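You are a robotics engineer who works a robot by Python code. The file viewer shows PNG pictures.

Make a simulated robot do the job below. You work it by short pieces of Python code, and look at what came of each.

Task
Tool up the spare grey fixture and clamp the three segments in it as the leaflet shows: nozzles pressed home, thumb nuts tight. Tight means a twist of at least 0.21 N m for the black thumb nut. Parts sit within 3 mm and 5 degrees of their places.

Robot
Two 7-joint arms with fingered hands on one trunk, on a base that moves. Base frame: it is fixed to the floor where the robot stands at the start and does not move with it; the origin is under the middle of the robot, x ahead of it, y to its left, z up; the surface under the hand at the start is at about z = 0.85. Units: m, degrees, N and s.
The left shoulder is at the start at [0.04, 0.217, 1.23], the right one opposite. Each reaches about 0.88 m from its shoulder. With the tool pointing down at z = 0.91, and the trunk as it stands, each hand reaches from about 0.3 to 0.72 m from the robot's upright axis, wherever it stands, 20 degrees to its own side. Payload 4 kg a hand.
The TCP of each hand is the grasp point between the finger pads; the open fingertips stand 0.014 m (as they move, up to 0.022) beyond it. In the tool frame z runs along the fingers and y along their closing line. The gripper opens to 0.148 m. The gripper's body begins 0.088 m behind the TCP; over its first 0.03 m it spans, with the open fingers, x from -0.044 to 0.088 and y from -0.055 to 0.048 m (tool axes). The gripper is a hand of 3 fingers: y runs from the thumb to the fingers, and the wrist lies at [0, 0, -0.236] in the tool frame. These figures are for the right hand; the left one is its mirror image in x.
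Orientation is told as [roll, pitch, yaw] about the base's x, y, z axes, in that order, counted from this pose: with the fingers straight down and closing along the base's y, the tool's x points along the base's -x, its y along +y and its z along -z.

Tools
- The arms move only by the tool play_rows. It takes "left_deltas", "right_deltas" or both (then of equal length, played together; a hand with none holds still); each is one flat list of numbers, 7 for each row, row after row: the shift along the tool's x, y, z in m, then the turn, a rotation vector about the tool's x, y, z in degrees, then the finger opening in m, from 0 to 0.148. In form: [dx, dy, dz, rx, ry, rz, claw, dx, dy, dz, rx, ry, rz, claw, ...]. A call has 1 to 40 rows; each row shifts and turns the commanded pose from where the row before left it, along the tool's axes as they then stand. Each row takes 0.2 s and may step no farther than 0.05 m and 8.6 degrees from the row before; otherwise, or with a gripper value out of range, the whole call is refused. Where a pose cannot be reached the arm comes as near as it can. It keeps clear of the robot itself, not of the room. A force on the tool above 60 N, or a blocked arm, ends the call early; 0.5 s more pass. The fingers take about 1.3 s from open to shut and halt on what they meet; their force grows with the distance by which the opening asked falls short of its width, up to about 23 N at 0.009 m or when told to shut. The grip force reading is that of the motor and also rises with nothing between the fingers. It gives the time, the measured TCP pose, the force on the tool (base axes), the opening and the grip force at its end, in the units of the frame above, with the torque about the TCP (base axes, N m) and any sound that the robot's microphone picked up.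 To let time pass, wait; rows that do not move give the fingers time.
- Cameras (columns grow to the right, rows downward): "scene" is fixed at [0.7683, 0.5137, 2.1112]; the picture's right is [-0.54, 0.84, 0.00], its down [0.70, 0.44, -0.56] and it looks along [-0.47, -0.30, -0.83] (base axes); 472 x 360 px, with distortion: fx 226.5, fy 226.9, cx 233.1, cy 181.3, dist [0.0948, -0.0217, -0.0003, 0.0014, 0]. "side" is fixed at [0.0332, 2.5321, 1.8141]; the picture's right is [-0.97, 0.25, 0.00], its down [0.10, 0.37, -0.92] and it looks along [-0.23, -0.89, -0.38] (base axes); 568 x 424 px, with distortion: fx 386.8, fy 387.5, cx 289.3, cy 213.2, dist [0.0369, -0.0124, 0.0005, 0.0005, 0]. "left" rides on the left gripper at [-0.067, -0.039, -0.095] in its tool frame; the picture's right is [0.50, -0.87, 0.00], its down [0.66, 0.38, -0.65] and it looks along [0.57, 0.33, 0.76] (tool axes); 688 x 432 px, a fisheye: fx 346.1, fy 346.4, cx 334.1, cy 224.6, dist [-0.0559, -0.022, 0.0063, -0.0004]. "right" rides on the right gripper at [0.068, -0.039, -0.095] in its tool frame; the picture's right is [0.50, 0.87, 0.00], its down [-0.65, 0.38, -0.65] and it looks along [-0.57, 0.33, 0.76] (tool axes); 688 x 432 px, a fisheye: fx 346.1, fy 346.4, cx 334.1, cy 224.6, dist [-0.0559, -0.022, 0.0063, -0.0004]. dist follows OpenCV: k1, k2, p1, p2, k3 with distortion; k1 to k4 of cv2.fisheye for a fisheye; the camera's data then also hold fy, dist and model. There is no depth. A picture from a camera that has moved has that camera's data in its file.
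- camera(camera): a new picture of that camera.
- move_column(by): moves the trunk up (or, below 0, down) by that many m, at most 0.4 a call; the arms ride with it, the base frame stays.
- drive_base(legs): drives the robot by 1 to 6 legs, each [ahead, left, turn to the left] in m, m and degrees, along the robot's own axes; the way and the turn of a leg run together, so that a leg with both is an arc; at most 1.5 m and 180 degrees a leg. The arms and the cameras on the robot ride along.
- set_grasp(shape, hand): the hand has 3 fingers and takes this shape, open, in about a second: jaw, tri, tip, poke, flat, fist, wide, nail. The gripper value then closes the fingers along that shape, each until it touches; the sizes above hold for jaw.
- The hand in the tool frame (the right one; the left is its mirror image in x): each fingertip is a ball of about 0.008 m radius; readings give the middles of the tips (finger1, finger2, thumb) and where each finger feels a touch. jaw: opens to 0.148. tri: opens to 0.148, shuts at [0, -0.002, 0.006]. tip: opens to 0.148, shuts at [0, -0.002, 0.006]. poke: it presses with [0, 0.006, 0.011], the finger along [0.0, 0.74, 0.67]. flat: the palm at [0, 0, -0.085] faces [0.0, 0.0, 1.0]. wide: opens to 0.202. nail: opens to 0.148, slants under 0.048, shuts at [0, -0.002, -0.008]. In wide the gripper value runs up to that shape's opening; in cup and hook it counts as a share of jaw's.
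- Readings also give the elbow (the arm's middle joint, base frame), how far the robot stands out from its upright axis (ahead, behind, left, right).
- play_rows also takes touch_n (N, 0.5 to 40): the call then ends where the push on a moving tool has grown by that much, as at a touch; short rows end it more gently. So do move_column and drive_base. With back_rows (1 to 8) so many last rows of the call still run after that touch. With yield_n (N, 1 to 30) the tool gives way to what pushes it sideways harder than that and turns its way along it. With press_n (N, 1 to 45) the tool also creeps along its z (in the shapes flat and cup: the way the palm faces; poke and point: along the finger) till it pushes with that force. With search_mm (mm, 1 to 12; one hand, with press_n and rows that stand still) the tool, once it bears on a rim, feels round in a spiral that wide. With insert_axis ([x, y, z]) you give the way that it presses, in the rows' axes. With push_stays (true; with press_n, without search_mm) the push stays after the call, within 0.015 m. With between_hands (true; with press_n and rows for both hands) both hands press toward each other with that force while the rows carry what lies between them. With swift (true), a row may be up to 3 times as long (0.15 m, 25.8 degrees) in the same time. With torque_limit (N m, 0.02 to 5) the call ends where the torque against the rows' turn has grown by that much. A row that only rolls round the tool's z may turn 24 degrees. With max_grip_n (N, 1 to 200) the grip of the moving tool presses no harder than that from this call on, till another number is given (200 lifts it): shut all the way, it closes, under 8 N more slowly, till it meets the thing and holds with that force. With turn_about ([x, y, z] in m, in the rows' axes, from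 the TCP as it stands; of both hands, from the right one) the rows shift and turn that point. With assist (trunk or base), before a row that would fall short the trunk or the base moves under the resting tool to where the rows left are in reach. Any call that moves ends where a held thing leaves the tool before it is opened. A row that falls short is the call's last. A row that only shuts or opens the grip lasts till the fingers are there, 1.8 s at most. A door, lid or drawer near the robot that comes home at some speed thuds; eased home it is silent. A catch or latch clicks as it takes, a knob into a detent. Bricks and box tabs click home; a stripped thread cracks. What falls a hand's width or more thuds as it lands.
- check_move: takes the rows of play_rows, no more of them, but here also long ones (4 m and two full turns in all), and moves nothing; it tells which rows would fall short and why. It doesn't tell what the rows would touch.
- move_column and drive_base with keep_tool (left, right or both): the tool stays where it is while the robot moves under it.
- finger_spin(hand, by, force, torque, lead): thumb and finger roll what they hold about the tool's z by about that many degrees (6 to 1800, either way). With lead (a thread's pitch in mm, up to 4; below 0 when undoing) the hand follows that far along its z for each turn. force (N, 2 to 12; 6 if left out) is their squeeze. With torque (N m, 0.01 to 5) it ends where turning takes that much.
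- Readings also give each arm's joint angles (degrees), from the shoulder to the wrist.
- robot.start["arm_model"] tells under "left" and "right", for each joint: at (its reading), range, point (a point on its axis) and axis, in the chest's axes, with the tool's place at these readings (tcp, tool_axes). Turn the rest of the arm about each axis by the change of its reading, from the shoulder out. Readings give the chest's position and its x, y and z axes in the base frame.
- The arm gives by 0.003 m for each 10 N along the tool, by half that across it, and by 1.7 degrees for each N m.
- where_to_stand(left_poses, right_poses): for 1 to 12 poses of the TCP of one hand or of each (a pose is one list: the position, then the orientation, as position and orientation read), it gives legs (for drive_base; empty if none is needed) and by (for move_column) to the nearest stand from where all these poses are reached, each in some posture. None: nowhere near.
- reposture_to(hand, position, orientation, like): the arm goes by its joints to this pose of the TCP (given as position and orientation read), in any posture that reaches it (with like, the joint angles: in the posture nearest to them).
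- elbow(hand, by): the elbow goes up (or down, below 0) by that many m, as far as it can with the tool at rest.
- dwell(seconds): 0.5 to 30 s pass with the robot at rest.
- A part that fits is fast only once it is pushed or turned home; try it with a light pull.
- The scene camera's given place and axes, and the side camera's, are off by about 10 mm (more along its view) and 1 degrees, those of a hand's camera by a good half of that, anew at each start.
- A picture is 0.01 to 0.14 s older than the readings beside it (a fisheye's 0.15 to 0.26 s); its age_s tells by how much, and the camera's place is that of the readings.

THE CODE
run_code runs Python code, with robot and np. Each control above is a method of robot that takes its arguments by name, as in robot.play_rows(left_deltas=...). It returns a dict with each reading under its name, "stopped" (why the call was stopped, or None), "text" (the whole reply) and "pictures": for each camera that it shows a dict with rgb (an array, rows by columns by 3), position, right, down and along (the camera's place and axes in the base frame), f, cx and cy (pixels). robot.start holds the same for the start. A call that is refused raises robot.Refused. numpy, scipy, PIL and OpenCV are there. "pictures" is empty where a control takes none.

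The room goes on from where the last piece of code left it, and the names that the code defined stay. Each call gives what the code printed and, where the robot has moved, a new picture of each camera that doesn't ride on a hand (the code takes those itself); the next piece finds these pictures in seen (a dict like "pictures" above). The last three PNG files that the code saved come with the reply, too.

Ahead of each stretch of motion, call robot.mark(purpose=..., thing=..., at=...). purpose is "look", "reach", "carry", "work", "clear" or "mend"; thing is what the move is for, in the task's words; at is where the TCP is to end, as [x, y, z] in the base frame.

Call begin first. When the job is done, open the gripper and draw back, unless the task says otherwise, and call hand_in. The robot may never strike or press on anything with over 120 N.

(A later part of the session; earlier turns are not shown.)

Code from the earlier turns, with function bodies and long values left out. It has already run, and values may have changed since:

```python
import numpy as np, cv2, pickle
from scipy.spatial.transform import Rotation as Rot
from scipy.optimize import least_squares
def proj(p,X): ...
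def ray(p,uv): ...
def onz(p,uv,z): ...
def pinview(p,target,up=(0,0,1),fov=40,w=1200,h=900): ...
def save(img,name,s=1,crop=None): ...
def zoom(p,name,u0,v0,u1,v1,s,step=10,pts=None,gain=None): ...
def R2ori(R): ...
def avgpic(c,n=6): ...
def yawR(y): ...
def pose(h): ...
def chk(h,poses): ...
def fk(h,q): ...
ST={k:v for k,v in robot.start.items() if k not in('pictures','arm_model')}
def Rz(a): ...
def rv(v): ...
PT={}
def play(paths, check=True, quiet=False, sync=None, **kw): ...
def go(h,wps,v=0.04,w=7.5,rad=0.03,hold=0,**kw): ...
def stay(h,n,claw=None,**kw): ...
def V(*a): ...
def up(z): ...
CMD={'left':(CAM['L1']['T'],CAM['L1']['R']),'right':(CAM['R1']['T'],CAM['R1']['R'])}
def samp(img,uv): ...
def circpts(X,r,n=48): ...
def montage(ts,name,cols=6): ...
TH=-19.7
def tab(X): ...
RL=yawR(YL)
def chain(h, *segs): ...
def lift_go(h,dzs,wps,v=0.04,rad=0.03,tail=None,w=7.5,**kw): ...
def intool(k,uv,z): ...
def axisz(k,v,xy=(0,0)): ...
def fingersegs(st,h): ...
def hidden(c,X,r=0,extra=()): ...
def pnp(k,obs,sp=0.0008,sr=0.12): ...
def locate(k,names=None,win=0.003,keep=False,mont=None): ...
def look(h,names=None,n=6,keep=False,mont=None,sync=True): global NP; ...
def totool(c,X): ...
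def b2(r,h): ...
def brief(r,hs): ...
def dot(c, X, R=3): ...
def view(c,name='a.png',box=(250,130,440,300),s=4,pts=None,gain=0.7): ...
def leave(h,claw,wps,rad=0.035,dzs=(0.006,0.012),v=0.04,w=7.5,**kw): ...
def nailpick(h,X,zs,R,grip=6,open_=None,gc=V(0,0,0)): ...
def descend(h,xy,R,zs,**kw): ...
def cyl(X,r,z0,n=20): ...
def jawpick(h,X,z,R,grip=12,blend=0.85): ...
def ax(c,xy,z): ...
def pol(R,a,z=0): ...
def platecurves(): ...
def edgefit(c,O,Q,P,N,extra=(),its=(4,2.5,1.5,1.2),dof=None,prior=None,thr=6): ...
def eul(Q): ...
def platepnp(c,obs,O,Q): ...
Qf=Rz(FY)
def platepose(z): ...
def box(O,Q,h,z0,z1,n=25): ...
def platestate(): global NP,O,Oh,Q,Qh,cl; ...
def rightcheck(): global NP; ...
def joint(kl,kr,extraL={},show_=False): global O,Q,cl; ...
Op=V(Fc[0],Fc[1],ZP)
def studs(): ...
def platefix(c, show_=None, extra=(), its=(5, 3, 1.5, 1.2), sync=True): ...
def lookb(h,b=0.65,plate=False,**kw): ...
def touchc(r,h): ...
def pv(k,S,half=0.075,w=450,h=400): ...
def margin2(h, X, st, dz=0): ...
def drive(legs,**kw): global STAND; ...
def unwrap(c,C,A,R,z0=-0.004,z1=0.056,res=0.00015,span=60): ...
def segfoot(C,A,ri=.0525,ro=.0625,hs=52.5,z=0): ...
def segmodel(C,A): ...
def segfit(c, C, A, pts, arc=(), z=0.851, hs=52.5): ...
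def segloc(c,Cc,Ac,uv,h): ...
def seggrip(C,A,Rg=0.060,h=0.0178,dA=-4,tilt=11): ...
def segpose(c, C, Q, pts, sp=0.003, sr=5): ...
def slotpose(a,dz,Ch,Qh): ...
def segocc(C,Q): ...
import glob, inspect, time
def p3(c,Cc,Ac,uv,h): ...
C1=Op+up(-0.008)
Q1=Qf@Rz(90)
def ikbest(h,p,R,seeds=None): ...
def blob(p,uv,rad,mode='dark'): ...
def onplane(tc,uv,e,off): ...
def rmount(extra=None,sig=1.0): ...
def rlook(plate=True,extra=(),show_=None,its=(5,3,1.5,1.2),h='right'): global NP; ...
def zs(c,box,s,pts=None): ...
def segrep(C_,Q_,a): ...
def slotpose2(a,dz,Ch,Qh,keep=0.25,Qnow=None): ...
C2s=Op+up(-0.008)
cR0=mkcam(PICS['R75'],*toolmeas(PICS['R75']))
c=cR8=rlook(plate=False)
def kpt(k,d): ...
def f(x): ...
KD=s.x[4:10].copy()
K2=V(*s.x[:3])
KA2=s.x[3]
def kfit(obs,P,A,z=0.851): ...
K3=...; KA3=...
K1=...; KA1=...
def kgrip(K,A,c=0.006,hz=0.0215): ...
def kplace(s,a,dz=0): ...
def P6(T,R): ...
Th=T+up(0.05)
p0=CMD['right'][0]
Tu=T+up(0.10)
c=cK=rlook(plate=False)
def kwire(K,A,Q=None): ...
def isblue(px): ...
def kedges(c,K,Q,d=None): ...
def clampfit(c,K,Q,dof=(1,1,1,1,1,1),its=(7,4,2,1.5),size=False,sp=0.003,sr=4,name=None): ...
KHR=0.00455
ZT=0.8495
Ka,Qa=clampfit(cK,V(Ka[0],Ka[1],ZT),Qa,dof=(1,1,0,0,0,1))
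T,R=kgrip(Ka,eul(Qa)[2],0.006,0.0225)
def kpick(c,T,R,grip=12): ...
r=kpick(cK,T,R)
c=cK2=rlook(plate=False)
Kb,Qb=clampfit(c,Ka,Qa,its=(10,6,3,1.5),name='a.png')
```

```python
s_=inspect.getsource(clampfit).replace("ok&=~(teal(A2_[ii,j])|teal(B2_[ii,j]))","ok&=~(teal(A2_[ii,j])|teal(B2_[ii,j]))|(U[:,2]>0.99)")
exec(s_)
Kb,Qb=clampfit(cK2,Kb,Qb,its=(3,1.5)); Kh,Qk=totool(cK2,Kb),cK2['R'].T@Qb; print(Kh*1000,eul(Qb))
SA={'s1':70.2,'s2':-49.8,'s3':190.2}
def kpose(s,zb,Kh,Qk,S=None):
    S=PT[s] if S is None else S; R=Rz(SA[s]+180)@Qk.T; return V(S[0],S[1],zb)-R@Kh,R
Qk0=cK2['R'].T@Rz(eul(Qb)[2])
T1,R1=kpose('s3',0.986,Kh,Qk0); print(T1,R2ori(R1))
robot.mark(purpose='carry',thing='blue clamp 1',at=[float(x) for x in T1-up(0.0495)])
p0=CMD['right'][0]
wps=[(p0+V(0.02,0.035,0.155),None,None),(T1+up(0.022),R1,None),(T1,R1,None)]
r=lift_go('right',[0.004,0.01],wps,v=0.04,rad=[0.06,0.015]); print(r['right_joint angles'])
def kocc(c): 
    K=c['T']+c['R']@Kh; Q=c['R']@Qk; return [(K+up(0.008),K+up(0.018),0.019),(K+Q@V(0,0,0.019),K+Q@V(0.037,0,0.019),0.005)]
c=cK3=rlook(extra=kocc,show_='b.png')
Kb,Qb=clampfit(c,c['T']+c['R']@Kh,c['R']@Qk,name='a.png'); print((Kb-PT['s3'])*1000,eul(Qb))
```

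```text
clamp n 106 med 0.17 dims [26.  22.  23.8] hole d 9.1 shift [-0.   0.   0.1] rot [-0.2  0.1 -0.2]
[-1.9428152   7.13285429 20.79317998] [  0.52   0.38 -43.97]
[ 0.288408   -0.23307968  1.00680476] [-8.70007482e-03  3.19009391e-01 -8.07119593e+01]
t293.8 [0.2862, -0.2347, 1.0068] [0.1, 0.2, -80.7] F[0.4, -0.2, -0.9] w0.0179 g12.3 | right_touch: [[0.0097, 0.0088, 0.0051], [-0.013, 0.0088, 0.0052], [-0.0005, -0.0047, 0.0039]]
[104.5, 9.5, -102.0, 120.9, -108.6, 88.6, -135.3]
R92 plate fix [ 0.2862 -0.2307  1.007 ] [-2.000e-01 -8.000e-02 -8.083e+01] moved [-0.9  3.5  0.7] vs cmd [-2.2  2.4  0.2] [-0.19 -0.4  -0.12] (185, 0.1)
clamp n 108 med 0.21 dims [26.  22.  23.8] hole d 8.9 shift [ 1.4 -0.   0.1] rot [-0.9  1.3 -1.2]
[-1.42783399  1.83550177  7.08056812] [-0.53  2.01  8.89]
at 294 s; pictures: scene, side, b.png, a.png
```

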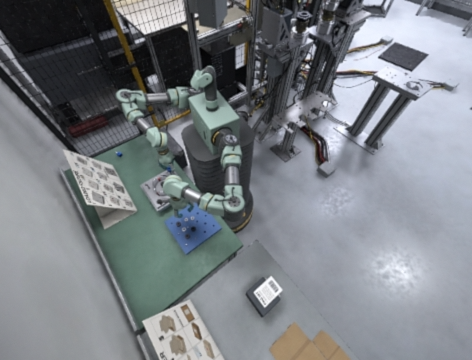

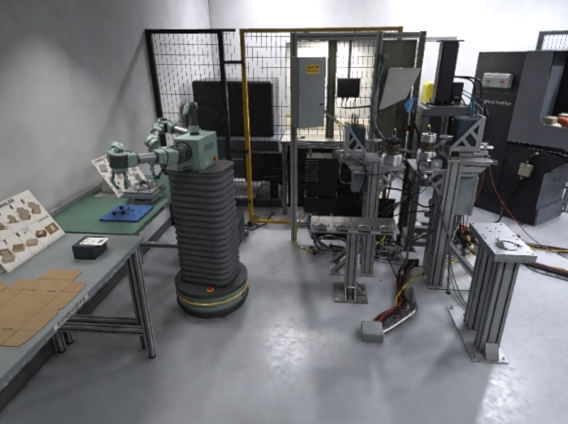

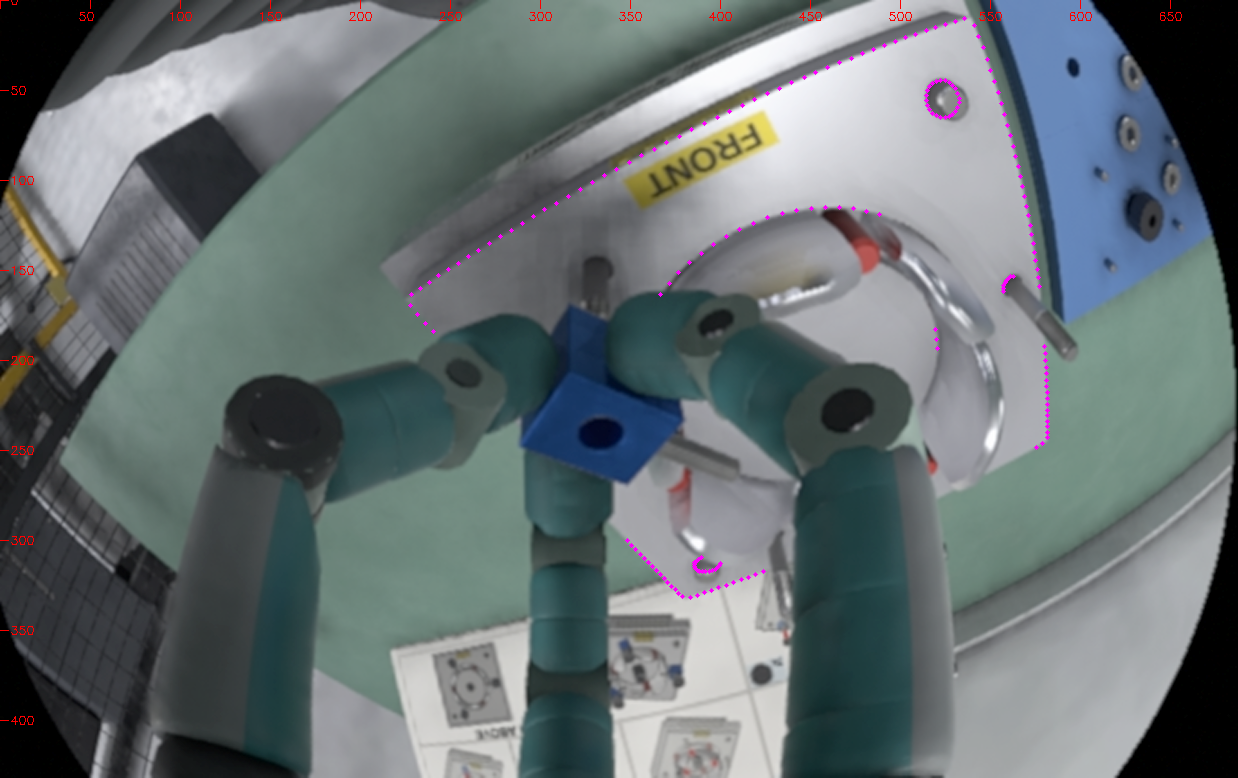

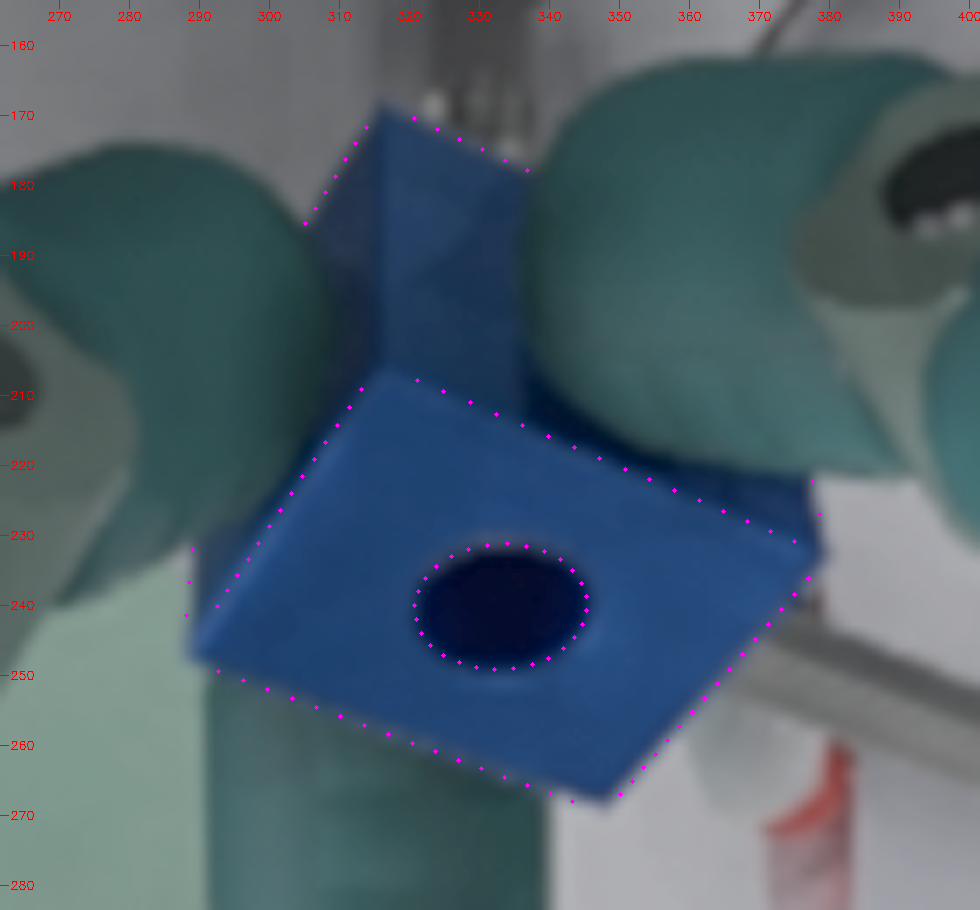

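```python
def studpts(c,S,r=0.004,z0=0.9365,z1=0.9792,n=12):
    v=c['position']-S; e=V(-v[1],v[0],0); e/=np.linalg.norm(e)
    return np.vstack([[V(S[0],S[1],z)+k*r*e for z in np.linspace(z0,z1,n) for k in(-1,1)],circpts(V(S[0],S[1],z0),0.0045,16)])
a=zoom(cK3,None,305,130,360,190,12,10,proj(cK3,studpts(cK3,PT['s3'])),0.8); b=zoom(cK3,None,548,145,603,205,12,10,proj(cK3,np.vstack([studpts(cK3,PT['s1']),circpts(PT['s1'],0.004,12)])),0.8)
save(np.hstack([a,b]),'a.png')
print([(s,((Qf.T@(PT[s]-Op)-pol(.0867,a_))*1000).round(2)) for s,a_ in(('s1',90),('s2',-30),('s3',210))])
```

```text
[('s1', array([ 0.1 ,  0.23, 42.71])), ('s2', array([ 0.25,  0.23, 42.73])), ('s3', array([1.80e-01, 3.00e-02, 4.27e+01]))]
at 294 s; pictures: a.png
```

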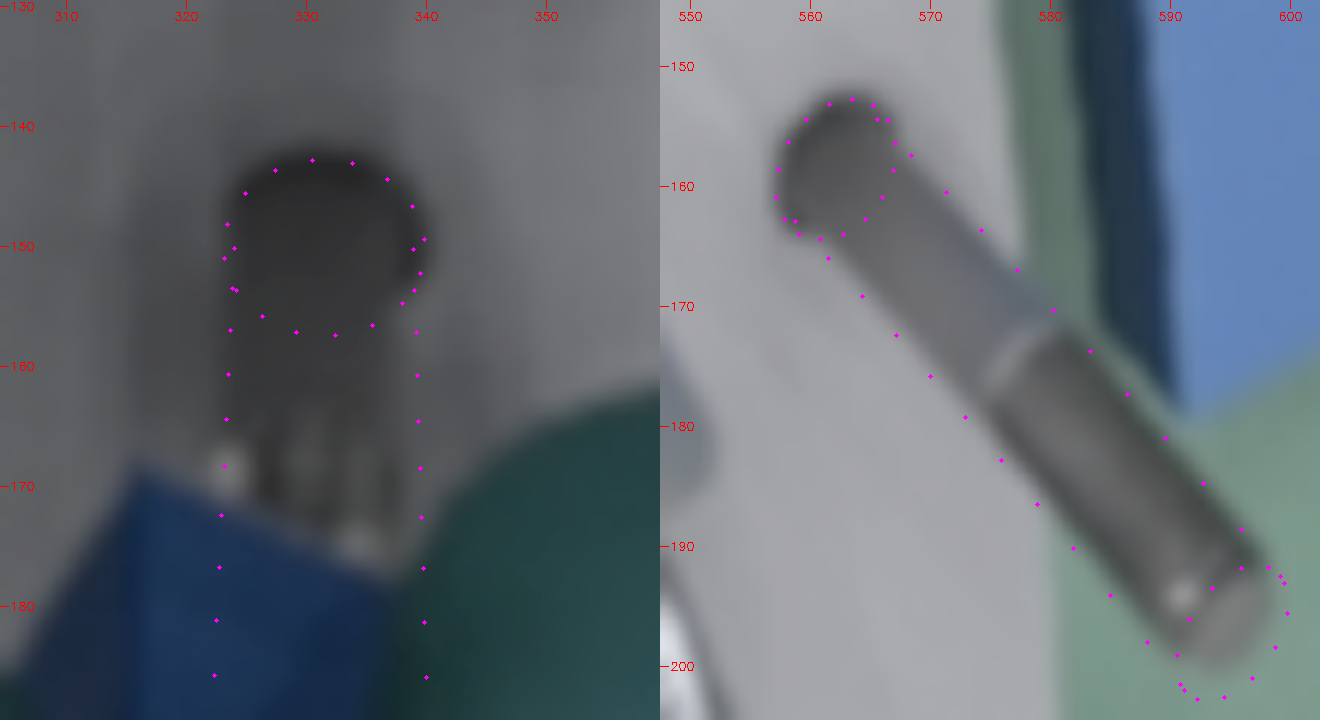

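```python
def kalign(c,Kb,Qb,s,S=None,keep=0.15,blend=0.85):
    global Kh,Qk
    Kh,Qk=totool(c,Kb),c['R'].T@Qb; S=PT[s] if S is None else S
    Qt=Rz(SA[s]+180); e=Rot.from_matrix(Qt.T@Qb).as_rotvec(); Qt=Qt@rv(e*[keep,keep,0]); R=Qt@Qk.T
    p0,Rc=CMD['right']; CMD['right']=(p0+blend*(c['T']-p0),Rc)
    return (lambda zb: V(S[0],S[1],zb)-R@Kh),R@c['R'].T@Rc
v=cK3['position']-PT['s3']; e=V(-v[1],v[0],0); e/=np.linalg.norm(e); print(proj(cK3,PT['s3']+0.001*e)-proj(cK3,PT['s3']))
sg=np.sign((proj(cK3,PT['s3']+0.001*e)-proj(cK3,PT['s3']))[0]); S=PT['s3']-sg*0.0003*e
Tz,R1=kalign(cK3,Kb,Qb,'s3',S)
r=play({'right':([(Tz(z),R1) for z in (0.985,0.983,0.981,0.979,0.977,0.975,0.972,0.968)],[0]*8)},touch_n=3)
c=cK4=rlook(extra=kocc)
Kb,Qb=clampfit(c,c['T']+c['R']@Kh,c['R']@Qk,name='a.png'); print((Kb-PT['s3'])*1000,eul(Qb))
```

```text
[-2.3021864 -0.0185774]
t295.8 [0.2885, -0.2354, 0.9877] [1.7, 0.9, -79.6] F[-1.8, -0.9, -0.7] w0.0179 g12.3 | right_touch: [[0.0099, 0.0087, 0.0048], [-0.0118, 0.0081, 0.0051], [0.0002, -0.005, 0.0054]]
R93 plate fix [ 0.2869 -0.2329  0.9877] [  1.42   0.59 -79.63] moved [-1.6  2.7  0.9] vs cmd [ 0.1  0.2 -0.8] [-0.29 -0.17 -0.24] (180, 0.1)
clamp n 101 med 0.23 dims [26.  22.  23.8] hole d 8.7 shift [0.  0.3 0.2] rot [-0.8 -0.1  1.1]
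[ -0.0647248    0.079681   -11.87553354] [-0.63  0.42 11.17]
at 296 s; pictures: scene, side, a.png
```

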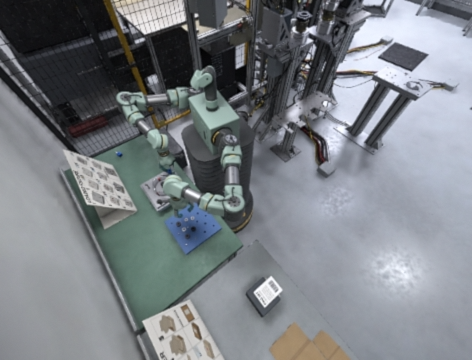

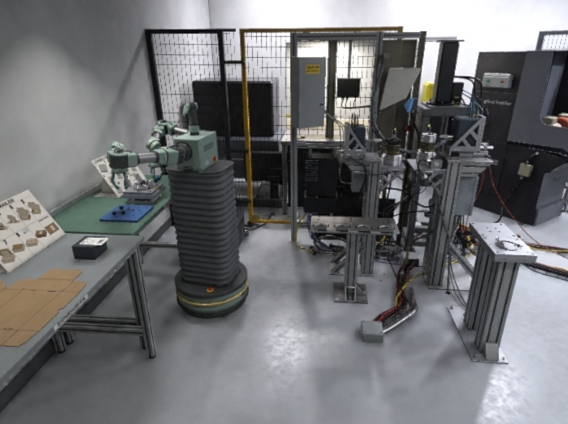

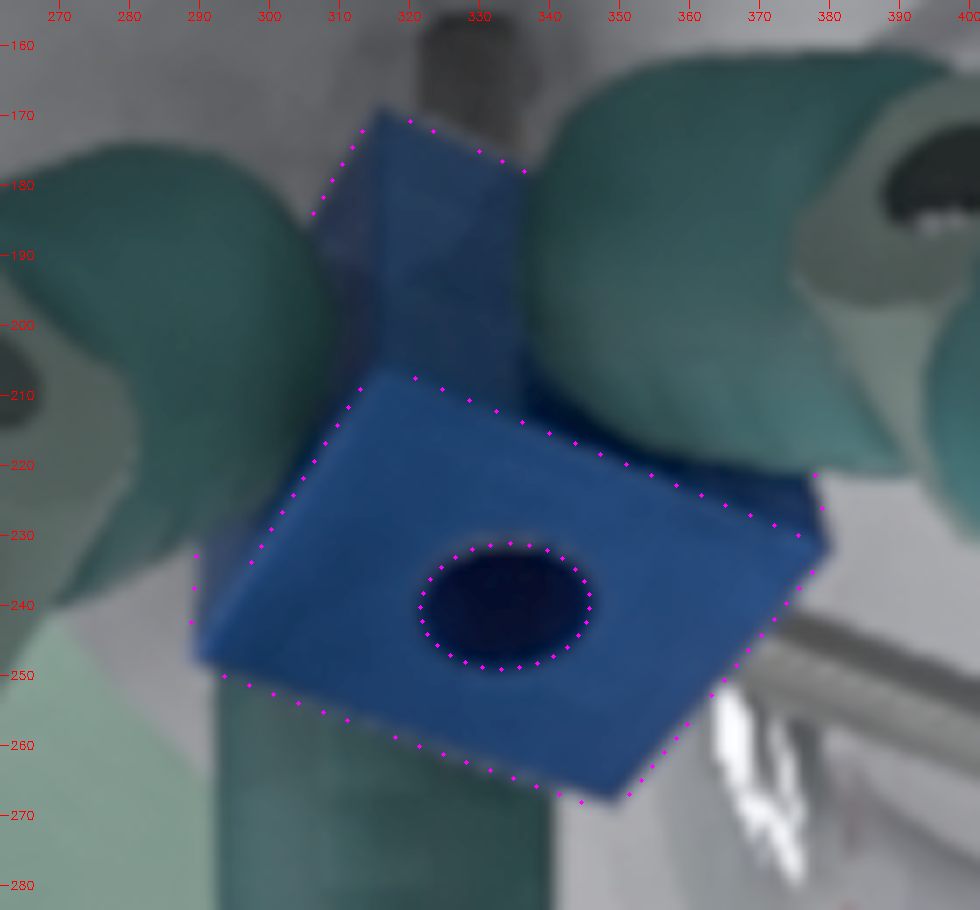

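```python
p0,R1=CMD['right']; R1=Rz(-0.6)@R1; p0=p0+V(-0.0003,-0.0001,0)
r=play({'right':([(p0-up(z),R1) for z in (0.003,0.008,0.013,0.018,0.023,0.027,0.029,0.031,0.0325,0.034)],[0]*10)},touch_n=4)
r=stay('right',2)
c=cK5=rlook(extra=kocc)
Kb,Qb=clampfit(c,c['T']+c['R']@Kh,c['R']@Qk); print((Kb-V(*PT['s3'][:2],0.9365))*1000,eul(Qb))
zoom(c,'a.png',220,120,480,340,4.5,20,None,0.7)
```

```text
t298.6 [0.2871, -0.2341, 0.957] [1.5, 0.9, -80.1] F[-0.4, -1.4, 2.0] w0.018 g12.4 STOP stopped in row 10 (right hand): the force on the tool changed by as much as was asked; the commanded pose now  | right_touch: [[0.0101, 0.0079, 0.0051], [-0.0123, 0.0093, 0.0051], [-0.0007, -0.0052, 0.0044]]
t299.0 [0.2871, -0.2341, 0.957] [1.5, 0.9, -80.1] F[-0.94, -2.25, 1.33] w0.018 g12.0 | right_touch: [[0.0101, 0.0095, 0.0052], [-0.0122, 0.0084, 0.005], [0.0004, -0.0058, 0.0055]]
R94 plate fix [ 0.287  -0.2325  0.9561] [  1.26   0.63 -80.22] moved [-0.9  2.1 -0.1] vs cmd [-0.1  1.6 -0.9] [-0.24 -0.27 -0.12] (149, 0.11)
clamp n 87 med 0.22 dims [26.  22.  23.8] hole d 9.3 shift [-0.1 -0.4 -0.3] rot [-0.5 -1.1  0.5]
[ 0.18731466 -0.20570353 -1.28273099] [-0.47 -0.41 10.01]
at 299 s; pictures: scene, side, a.png
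```

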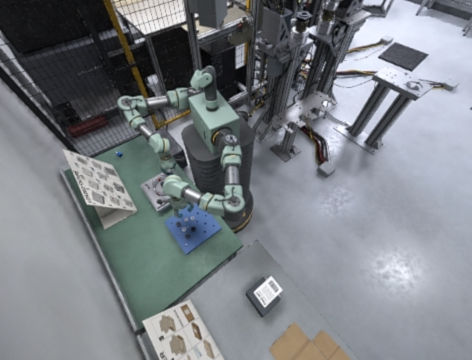

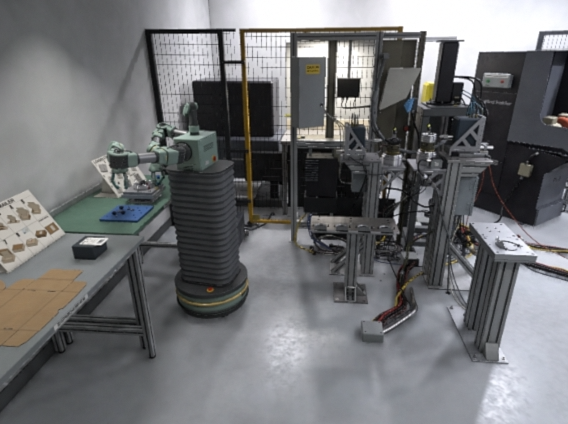

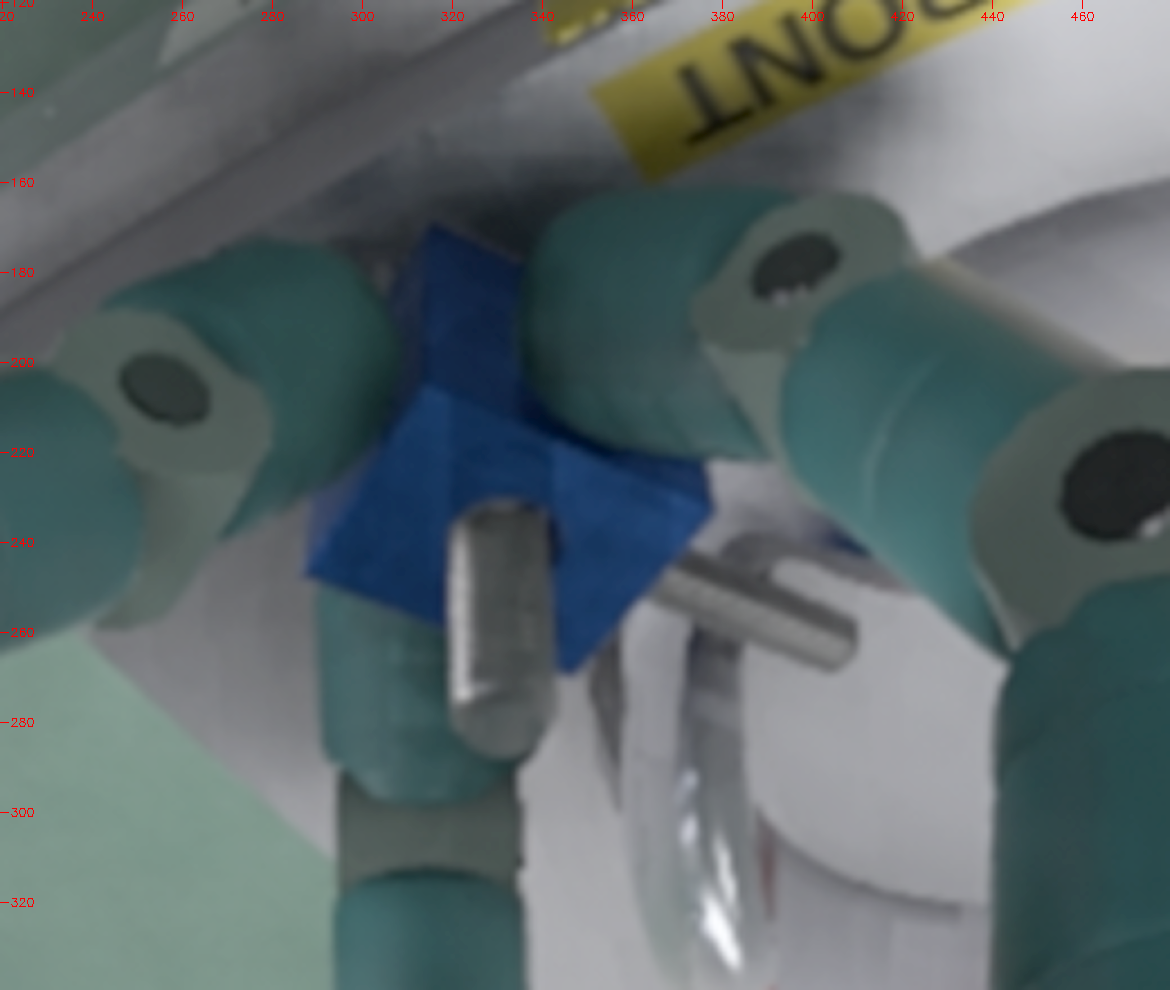

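```python
def krelease(s,w=0.034,top=1.025):
    p0,R1=CMD['right']; robot.mark(purpose='clear',thing='blue clamp',at=[float(p0[0]),float(p0[1]),top])
    rows=[(p0,R1)]*3+[(p0+up(z),R1) for z in (0.004,0.013,0.027,0.044)]; Rl=yawR(R2ori(R1)[2])
    rows+=[(V(p0[0],p0[1],top-0.008),Rl),(V(p0[0],p0[1],top),Rl)]
    return play({'right':(rows,[0.026,0.031,w,w,w,w,w,0.04,0.046])})
r=krelease('s3')
c=cK6=rlook(extra=[(V(*PT['s3'][:2],0.945),V(*PT['s3'][:2],0.955),0.019)])
Kb,Qb=clampfit(c,V(*PT['s3'][:2],0.9365),Rz(10.2),name='a.png'); print((Kb-V(*PT['s3'][:2],0.9365))*1000,eul(Qb))
zoom(c,'b.png',200,20,600,432,2.5,20,None,0.7)
save(np.hstack([zs(cR0,(160,180,280,400),4),zs(cR8,(0,110,120,330),4)]),'c.png')
```

```text
t302.2 [0.288, -0.2342, 1.0233] [0.4, -0.3, -80.0] F[-0.2, 0.4, 0.2] w0.0478 g0.1
R95 plate fix [ 0.2863 -0.231   1.0217] [  0.41  -0.59 -80.17] moved [-1.6  3.4 -1.7] vs cmd [-0.8  3.1 -3.3] [ 0.41 -0.59 -0.07] (188, 0.11)
clamp n 113 med 0.11 dims [26.  22.  23.8] hole d 9.4 shift [-0.3  0.4 -2.1] rot [-0.5 -0.3  0.6]
[-0.1622324   0.1972124  -2.13732883] [-0.55 -0.21 10.78]
at 302 s; pictures: scene, side, a.png, b.png, c.png
```

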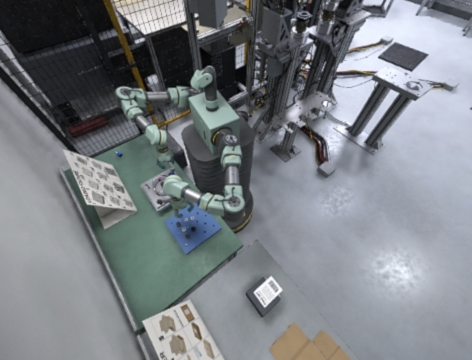

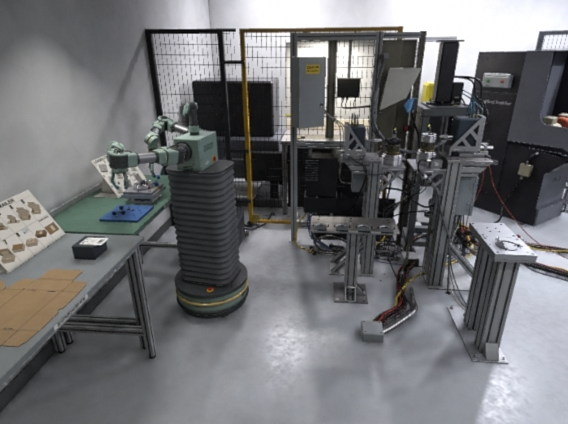

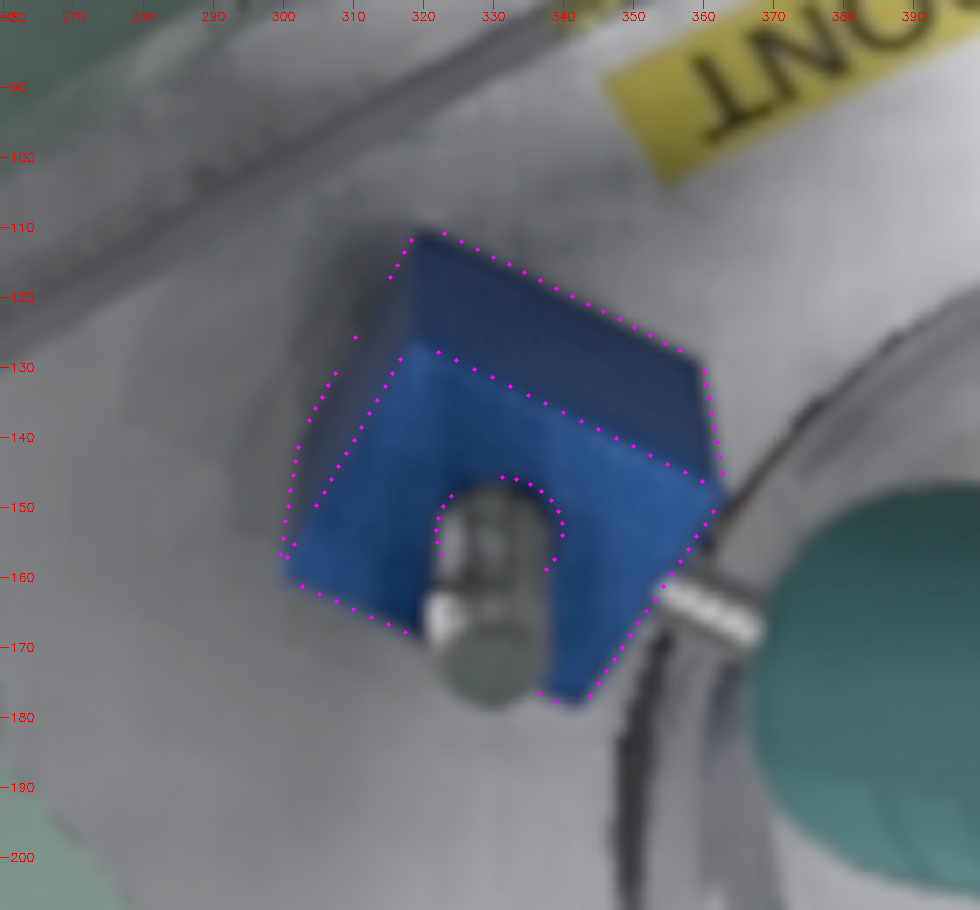

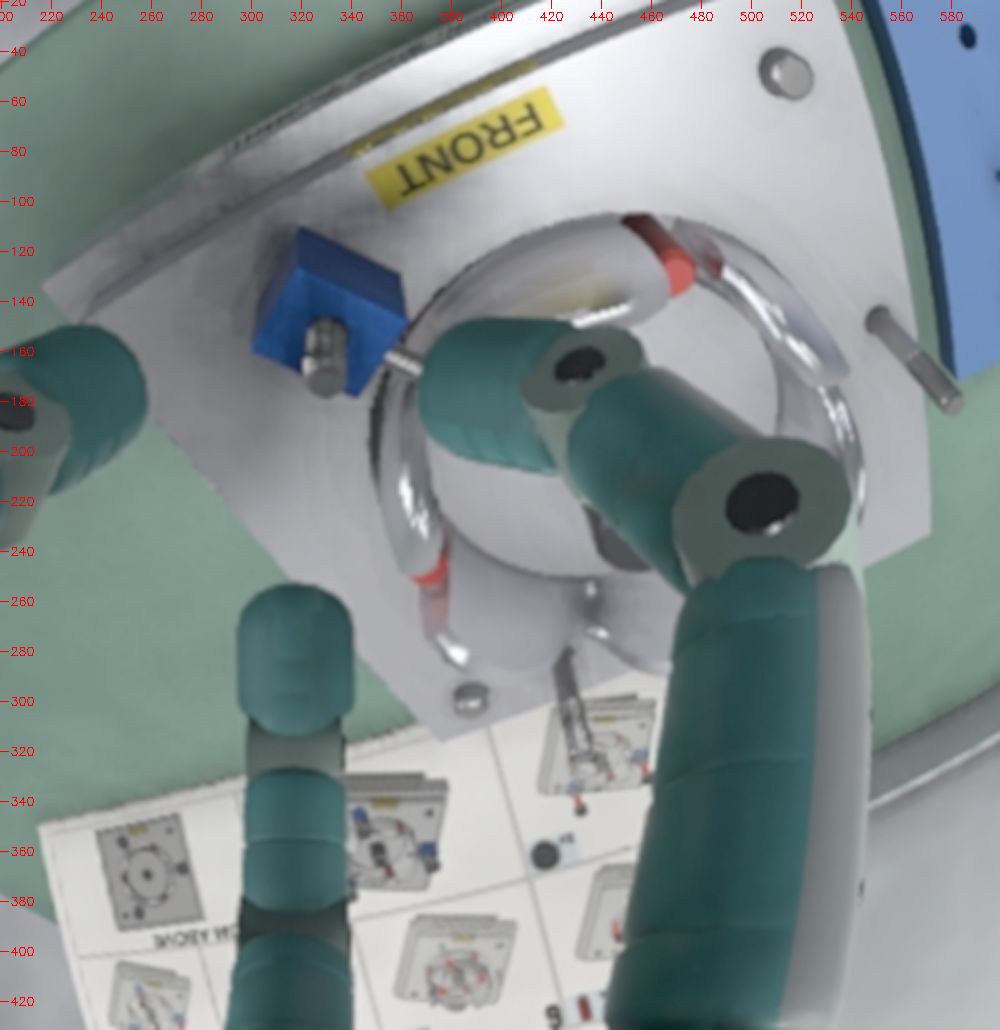

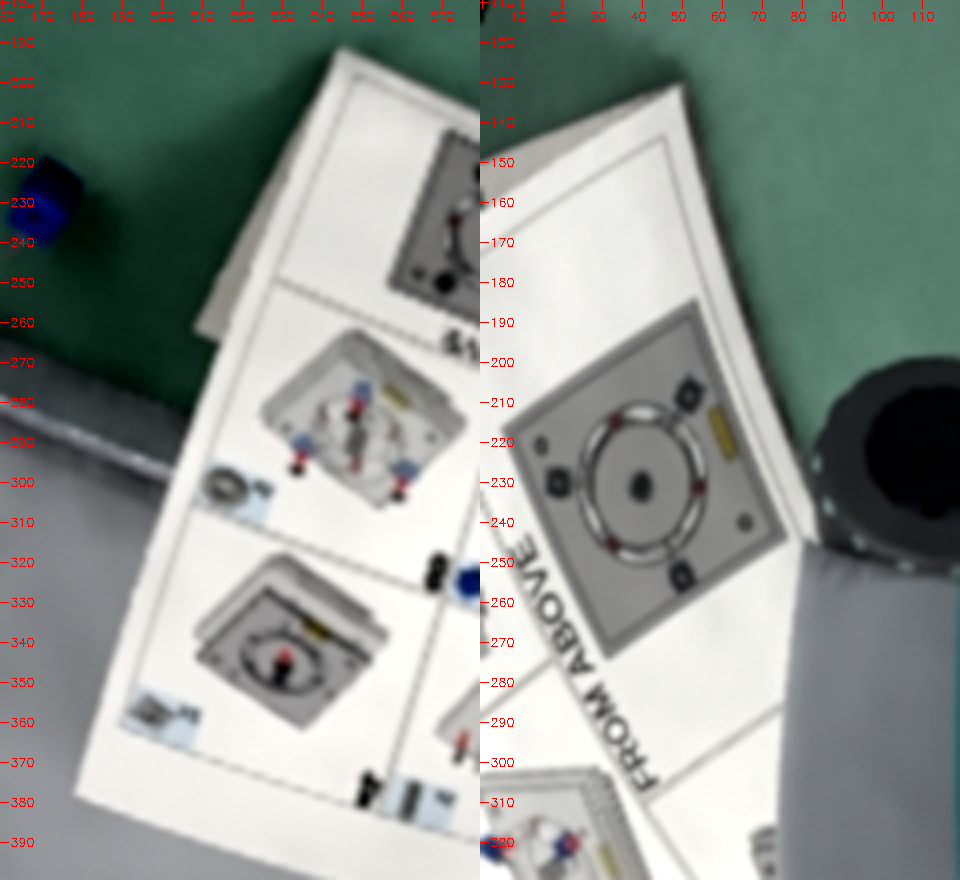

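```python
BR=onz(cR0,(244.5,191.5),0.85); BB=onz(cR0,(208,261.5),0.85); print(tab(BR),tab(BB),tab(PT['lBL']),tab(PT['lBR']),tab(PT['lTL']))
n_=np.cross(PT['lBR']-PT['lBL'],PT['lTL']-PT['lBL']); r_=ray(cR0,(178,378.5)); TR=cR0['position']+r_*((PT['lBL']-cR0['position'])@n_)/(r_@n_); print('TR',tab(TR), 'k1',tab(K1))
def emu(h,poses,st,dz=0):
    b=Rz(TH)@V(st[0],st[1],0); x,y,hd=ST['robot x, y, heading']; Qd=Rz(hd-st[2])
    ps=[(Qd@(p-b)+V(x,y,-dz),Qd@R) for p,R in poses]
    return chk(h,ps)
st=(0.015,-0.275,7)
S1=V(*PT['s1'][:2],0); S2=V(*PT['s2'][:2],0); S3=V(*PT['s3'][:2],0)
T2,R2=kgrip(K2,KA2); T1_,_=kgrip(K1,KA1)
seq=[(V(0.29,-0.45,1.03),yawR(250)),(T2+up(0.1),R2),(T2,R2),(T2+up(0.15),R2),(S1+up(1.03),yawR(160)),(S1+up(0.957),yawR(160)),(S1+up(1.03),yawR(160)),(V(0.33,-0.5,1.03),yawR(140)),(V(0.38,-0.79,1.0),yawR(120)),(T1_+up(0.06),yawR(115)),(T1_,yawR(115))]
print(emu('right',seq,st))
print(emu('left',[(PT['N1']+up(0.1),RL),(PT['N1'],RL),(PT['N3'],RL),(S1+up(1.02),RL),(S1+up(0.96),RL),(S2+up(1.02),RL),(S2+up(0.96),RL),(S3+up(1.02),RL),(S3+up(0.96),RL)],st))
```

```text
[ 0.616  -0.5008  0.85  ] [ 0.8047 -0.5096  0.85  ] [ 0.63   -0.0812  0.8576] [ 0.6098 -0.4983  0.8576] [ 0.7739 -0.0895  1.1175]
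TR [ 0.7537 -0.5082  1.1178] k1 [ 0.7493 -0.5964  0.851 ]
every row is in reach
right fingertips at the last pose, as now bent (base frame): [[0.107, -0.896, 0.866], [0.117, -0.844, 0.867], [0.157, -0.879, 0.866]]
left hand would fall short: row 8, 9 (row 8: the arm would meet the other arm; short by 0.068 m and 0.0 degrees; the last pose is in reach with the trunk moved by -0.4 m; with assist the robot looks for a place from which the rows are in reach)
left fingertips at the last pose, as now bent (base frame): [[0.328, -0.299, 0.954], [0.3, -0.259, 0.953], [0.279, -0.303, 0.953]]
at 302 s; pictures: scene, side
```

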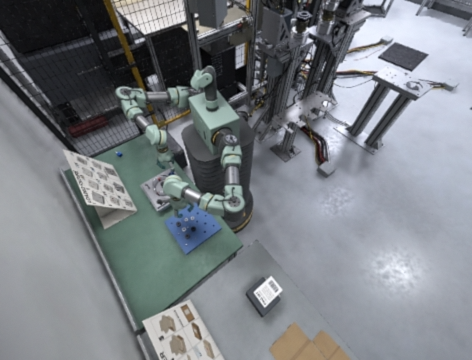

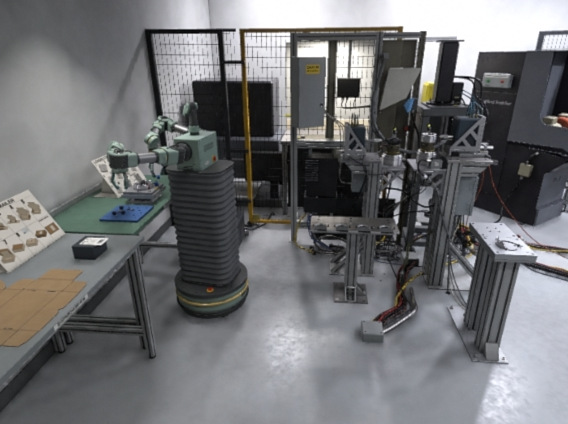

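```python
sc=avgpic('scene',10); sd_=avgpic('side',10)
ims=[]
for cam_ in (sc,sd_):
  for h in ('left','right'):
    p,Rm,pts=fk(h,ST[h+'_joint angles']); Wc=pts[5]
    q=pinview(cam_,Wc-up(0.05),fov=np.degrees(2*np.arctan(0.25/np.linalg.norm(Wc-cam_['position']))),w=600,h=600); im=q['rgb'].copy()
    uv=proj(q,Wc); f_=q['f']/np.linalg.norm(Wc-cam_['position'])
    for rr in (0.05,0.07): cv2.circle(im,(int(uv[0]),int(uv[1])),int(rr*f_),(255,0,255),1)
    for X in (p,pts[3]): u=proj(q,X); cv2.circle(im,(int(u[0]),int(u[1])),3,(255,255,0),-1)
    ims.append(im)
montage(ims,'a.png',2)
```

```text
at 302 s; pictures: a.png
```

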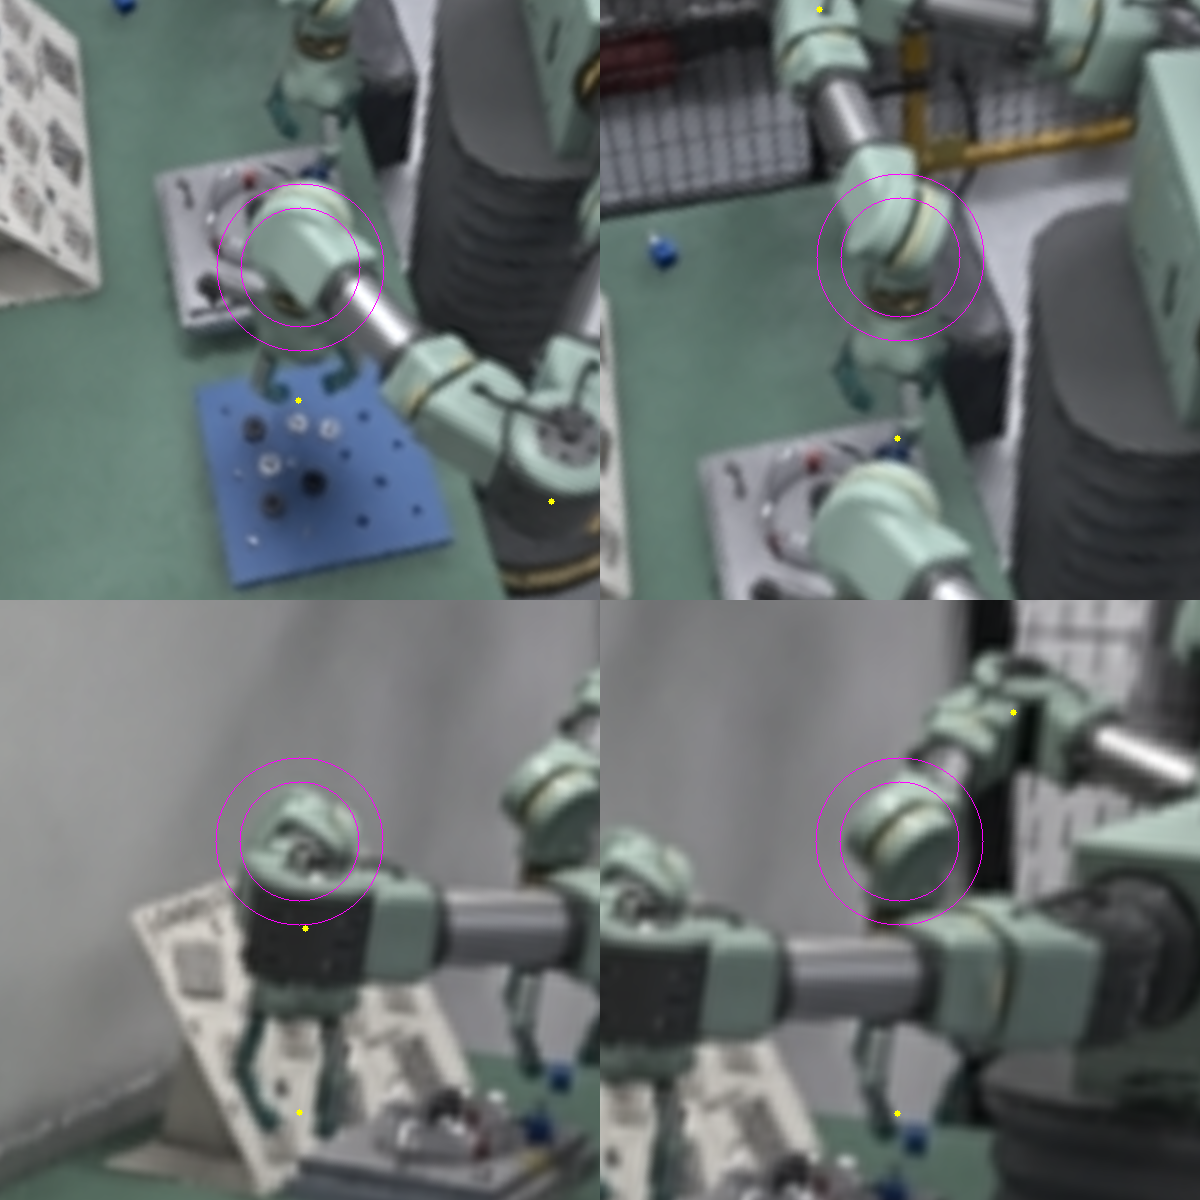

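```python
x,y,hd=ST['robot x, y, heading']; b1=Rz(TH)@V(0.013,-0.275,0); th=7-hd
d=Rz(-hd)@(b1-V(x,y,0)); v=Rz(-th/2)@d*np.radians(th/2)/np.sin(np.radians(th/2)); print(d,v,th)
robot.mark(purpose='reach',thing='blue clamp 2',at=[float(q) for q in kgrip(K2,KA2)[0]])
r=drive([[float(v[0]),float(v[1]),float(th)]])
print(r['text'][:1500])
```

```text
[ 0.03046657 -0.18009032  0.        ] [-0.02695665 -0.1837043   0.        ] 35.9
left predicted [0.2502 0.1176 1.035 ] [ 0.   0.  16.2] read [0.2565 0.1142 1.0369] [-0.1, 0.0, 16.3]
right predicted [ 0.2499 -0.1955  1.025 ] [  0.    0.  -44.4] read [ 0.2547 -0.2012  1.0243] [0.5, -0.1, -44.4]
None [-0.0831 -0.2585  6.8   ] [ 0.0089 -0.2714  0.    ]
time_s: 304.8
left_position: [0.2565, 0.1142, 1.0369]
left_orientation: [-0.1, 0.0, 16.3]
left_wrist_force: [0.1, -0.6, 0.3]
left_ft_torque: [0.03, -0.01, -0.01]
left_gripper_width: 0.0396
left_gripper_force: 0.2
left_shape: jaw
left_fingertips: [[-0.0237, 0.0141, 0.006], [0.0242, 0.0141, 0.0065], [-0.0005, -0.0285, 0.0058]]
left_joint angles: [105.5, 68.6, -99.9, 125.7, -118.5, 109.9, -59.2]
left_elbow: [0.0481, 0.3059, 1.2703]
right_position: [0.2547, -0.2012, 1.0243]
right_orientation: [0.5, -0.1, -44.4]
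right_wrist_force: [-0.8, 0.2, 0.2]
right_ft_torque: [0.03, 0.0, 0.03]
right_gripper_width: 0.0478
right_gripper_force: 0.1
right_shape: jaw
right_fingertips: [[0.0259, 0.0146, 0.0061], [-0.0272, 0.0148, 0.0054], [-0.0005, -0.0311, 0.0064]]
right_joint angles: [106.8, 9.7, -101.1, 120.9, -106.5, 89.0, -136.7]
right_elbow: [0.3355, -0.4615, 1.3305]
trunk travel left (down, up): [-0.4, 0.105]
robot x, y, heading: [-0.0831, -0.2585, 6.8]
stands out: [0.48, 0.276, 0.616, 0.317]
chest position: [-0.078, -0.2575, 1.2303]
chest axes: [[0.9932, 0.1163, -0.0038], [-0.1163, 0.9932, -0.001], [0.0036, 0.0014, 1.0]]
at 305 s; pictures: scene, side
```

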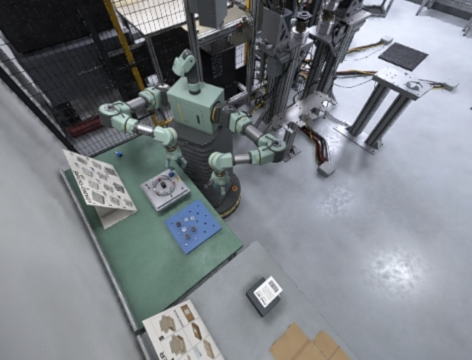

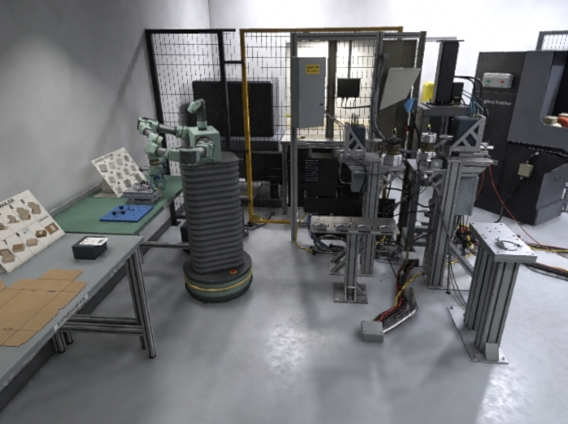

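```python
for h in('left','right'): CMD[h]=(pose(h)[0],CMD[h][1])
KOCC=[(V(*PT['s3'][:2],0.945),V(*PT['s3'][:2],0.955),0.019)]
SEGOCC=segocc(C1,Q1)+segocc(C2s,Qf@Rz(-30))+segocc(C2s,Qf@Rz(210))+KOCC
c=rlook(show_='a.png',its=(8,5,3,1.5))
print('fence',[tab(onz(cR0,uv,0)) for uv in ((88,40),(2,92),(40,68))],[tab(onz(cK,uv,0)) for uv in ((277,262),(440,262))])
T,R=kgrip(V(K2[0],K2[1],ZT),KA2,0.006,0.0225); b=ikbest('right',T,R)[0]; print(b,tab(b[2]))
T1_,R1_=kgrip(V(K1[0],K1[1],ZT),KA1,0.006,0.0225); b=ikbest('right',T1_,yawR(KA1-210))[0]; print(b,tab(b[2]))
```

```text
R96 plate fix [ 0.2558 -0.1963  1.0174] [  0.39  -1.2  -44.49] moved [ 0.5  4.9 -6.1] vs cmd [ 1.1  4.9 -6.9] [ 0.14 -1.15 -0.09] (121, 0.21)
fence [array([ 0.8343, -1.4682,  0.    ]), array([ 1.3072, -2.2593,  0.    ]), array([ 1.0585, -1.8175,  0.    ])] [array([ 0.1767, -1.5561,  0.    ]), array([ 0.8862, -1.4963,  0.    ])]
(34, array([  73.,   84.,  -95.,  110., -123.,   82.,  -83.]), array([ 0.09, -0.82,  1.21])) [ 0.3612 -0.7417  1.21  ]
(31, array([  75.,   54.,  -89.,   33., -112.,   91.,  -67.]), array([ 0.24, -0.71,  1.17])) [ 0.4653 -0.5875  1.17  ]
at 305 s; pictures: a.png
```

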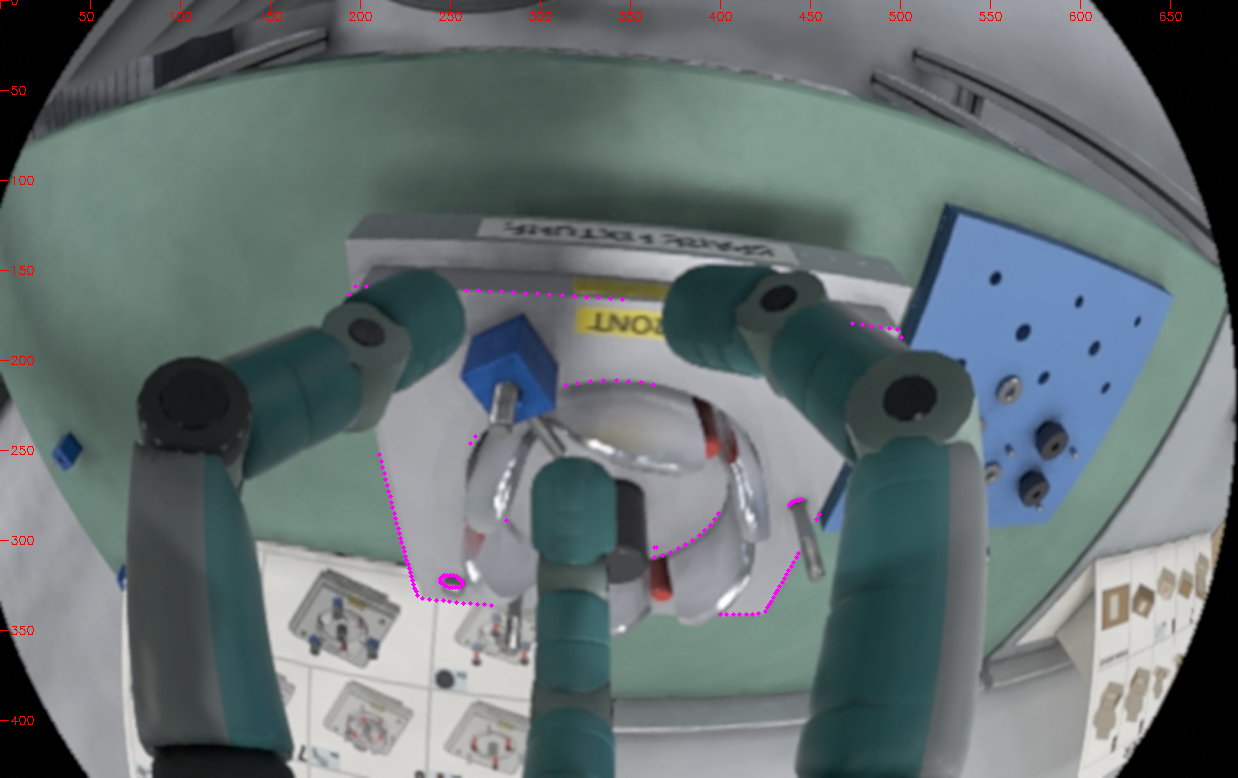

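```python
K2=V(K2[0],K2[1],ZT); T,R=kgrip(K2,KA2,0.006,0.0225); Th=T+up(0.05); Tu=T+up(0.10)+V(-0.008,0.0,0)
p0=CMD['right'][0]
r=go('right',[(0.5*(p0+Tu)+up(0.02)+V(-0.01,0,0),yawR(250),0.046),(Tu,R,0.046),(Th,R,0.046)],w=8.3,rad=0.03)
print(r['right_joint angles'])
c=cK=rlook(plate=False)
Ka,Qa=clampfit(c,K2,Rz(KA2),dof=(1,1,0,0,0,1),its=(12,7,4,2,1.5),name='a.png',sp=0.006); print(Ka,eul(Qa))
zoom(c,'b.png',0,0,688,432,1.5,50,None,0.8)
```

```text
t309.7 [0.3189, -0.6933, 0.9208] [-0.4, 0.4, -176.7] F[-0.3, 0.3, -0.8] w0.0478 g0.0
[99.0, 86.4, -113.5, 114.1, -122.4, 90.7, -85.3]
R97 [ 0.3197 -0.6931  0.9202] vs cmd [ 0.5  1.9 -1.8]
clamp n 139 med 0.19 dims [26.  22.  23.8] hole d 9.1 shift [-1.6 -1.   0. ] rot [0.  0.  0.6]
[ 0.31804783 -0.7020496   0.8495    ] [  0.     0.   -86.14]
at 310 s; pictures: scene, side, a.png, b.png
```

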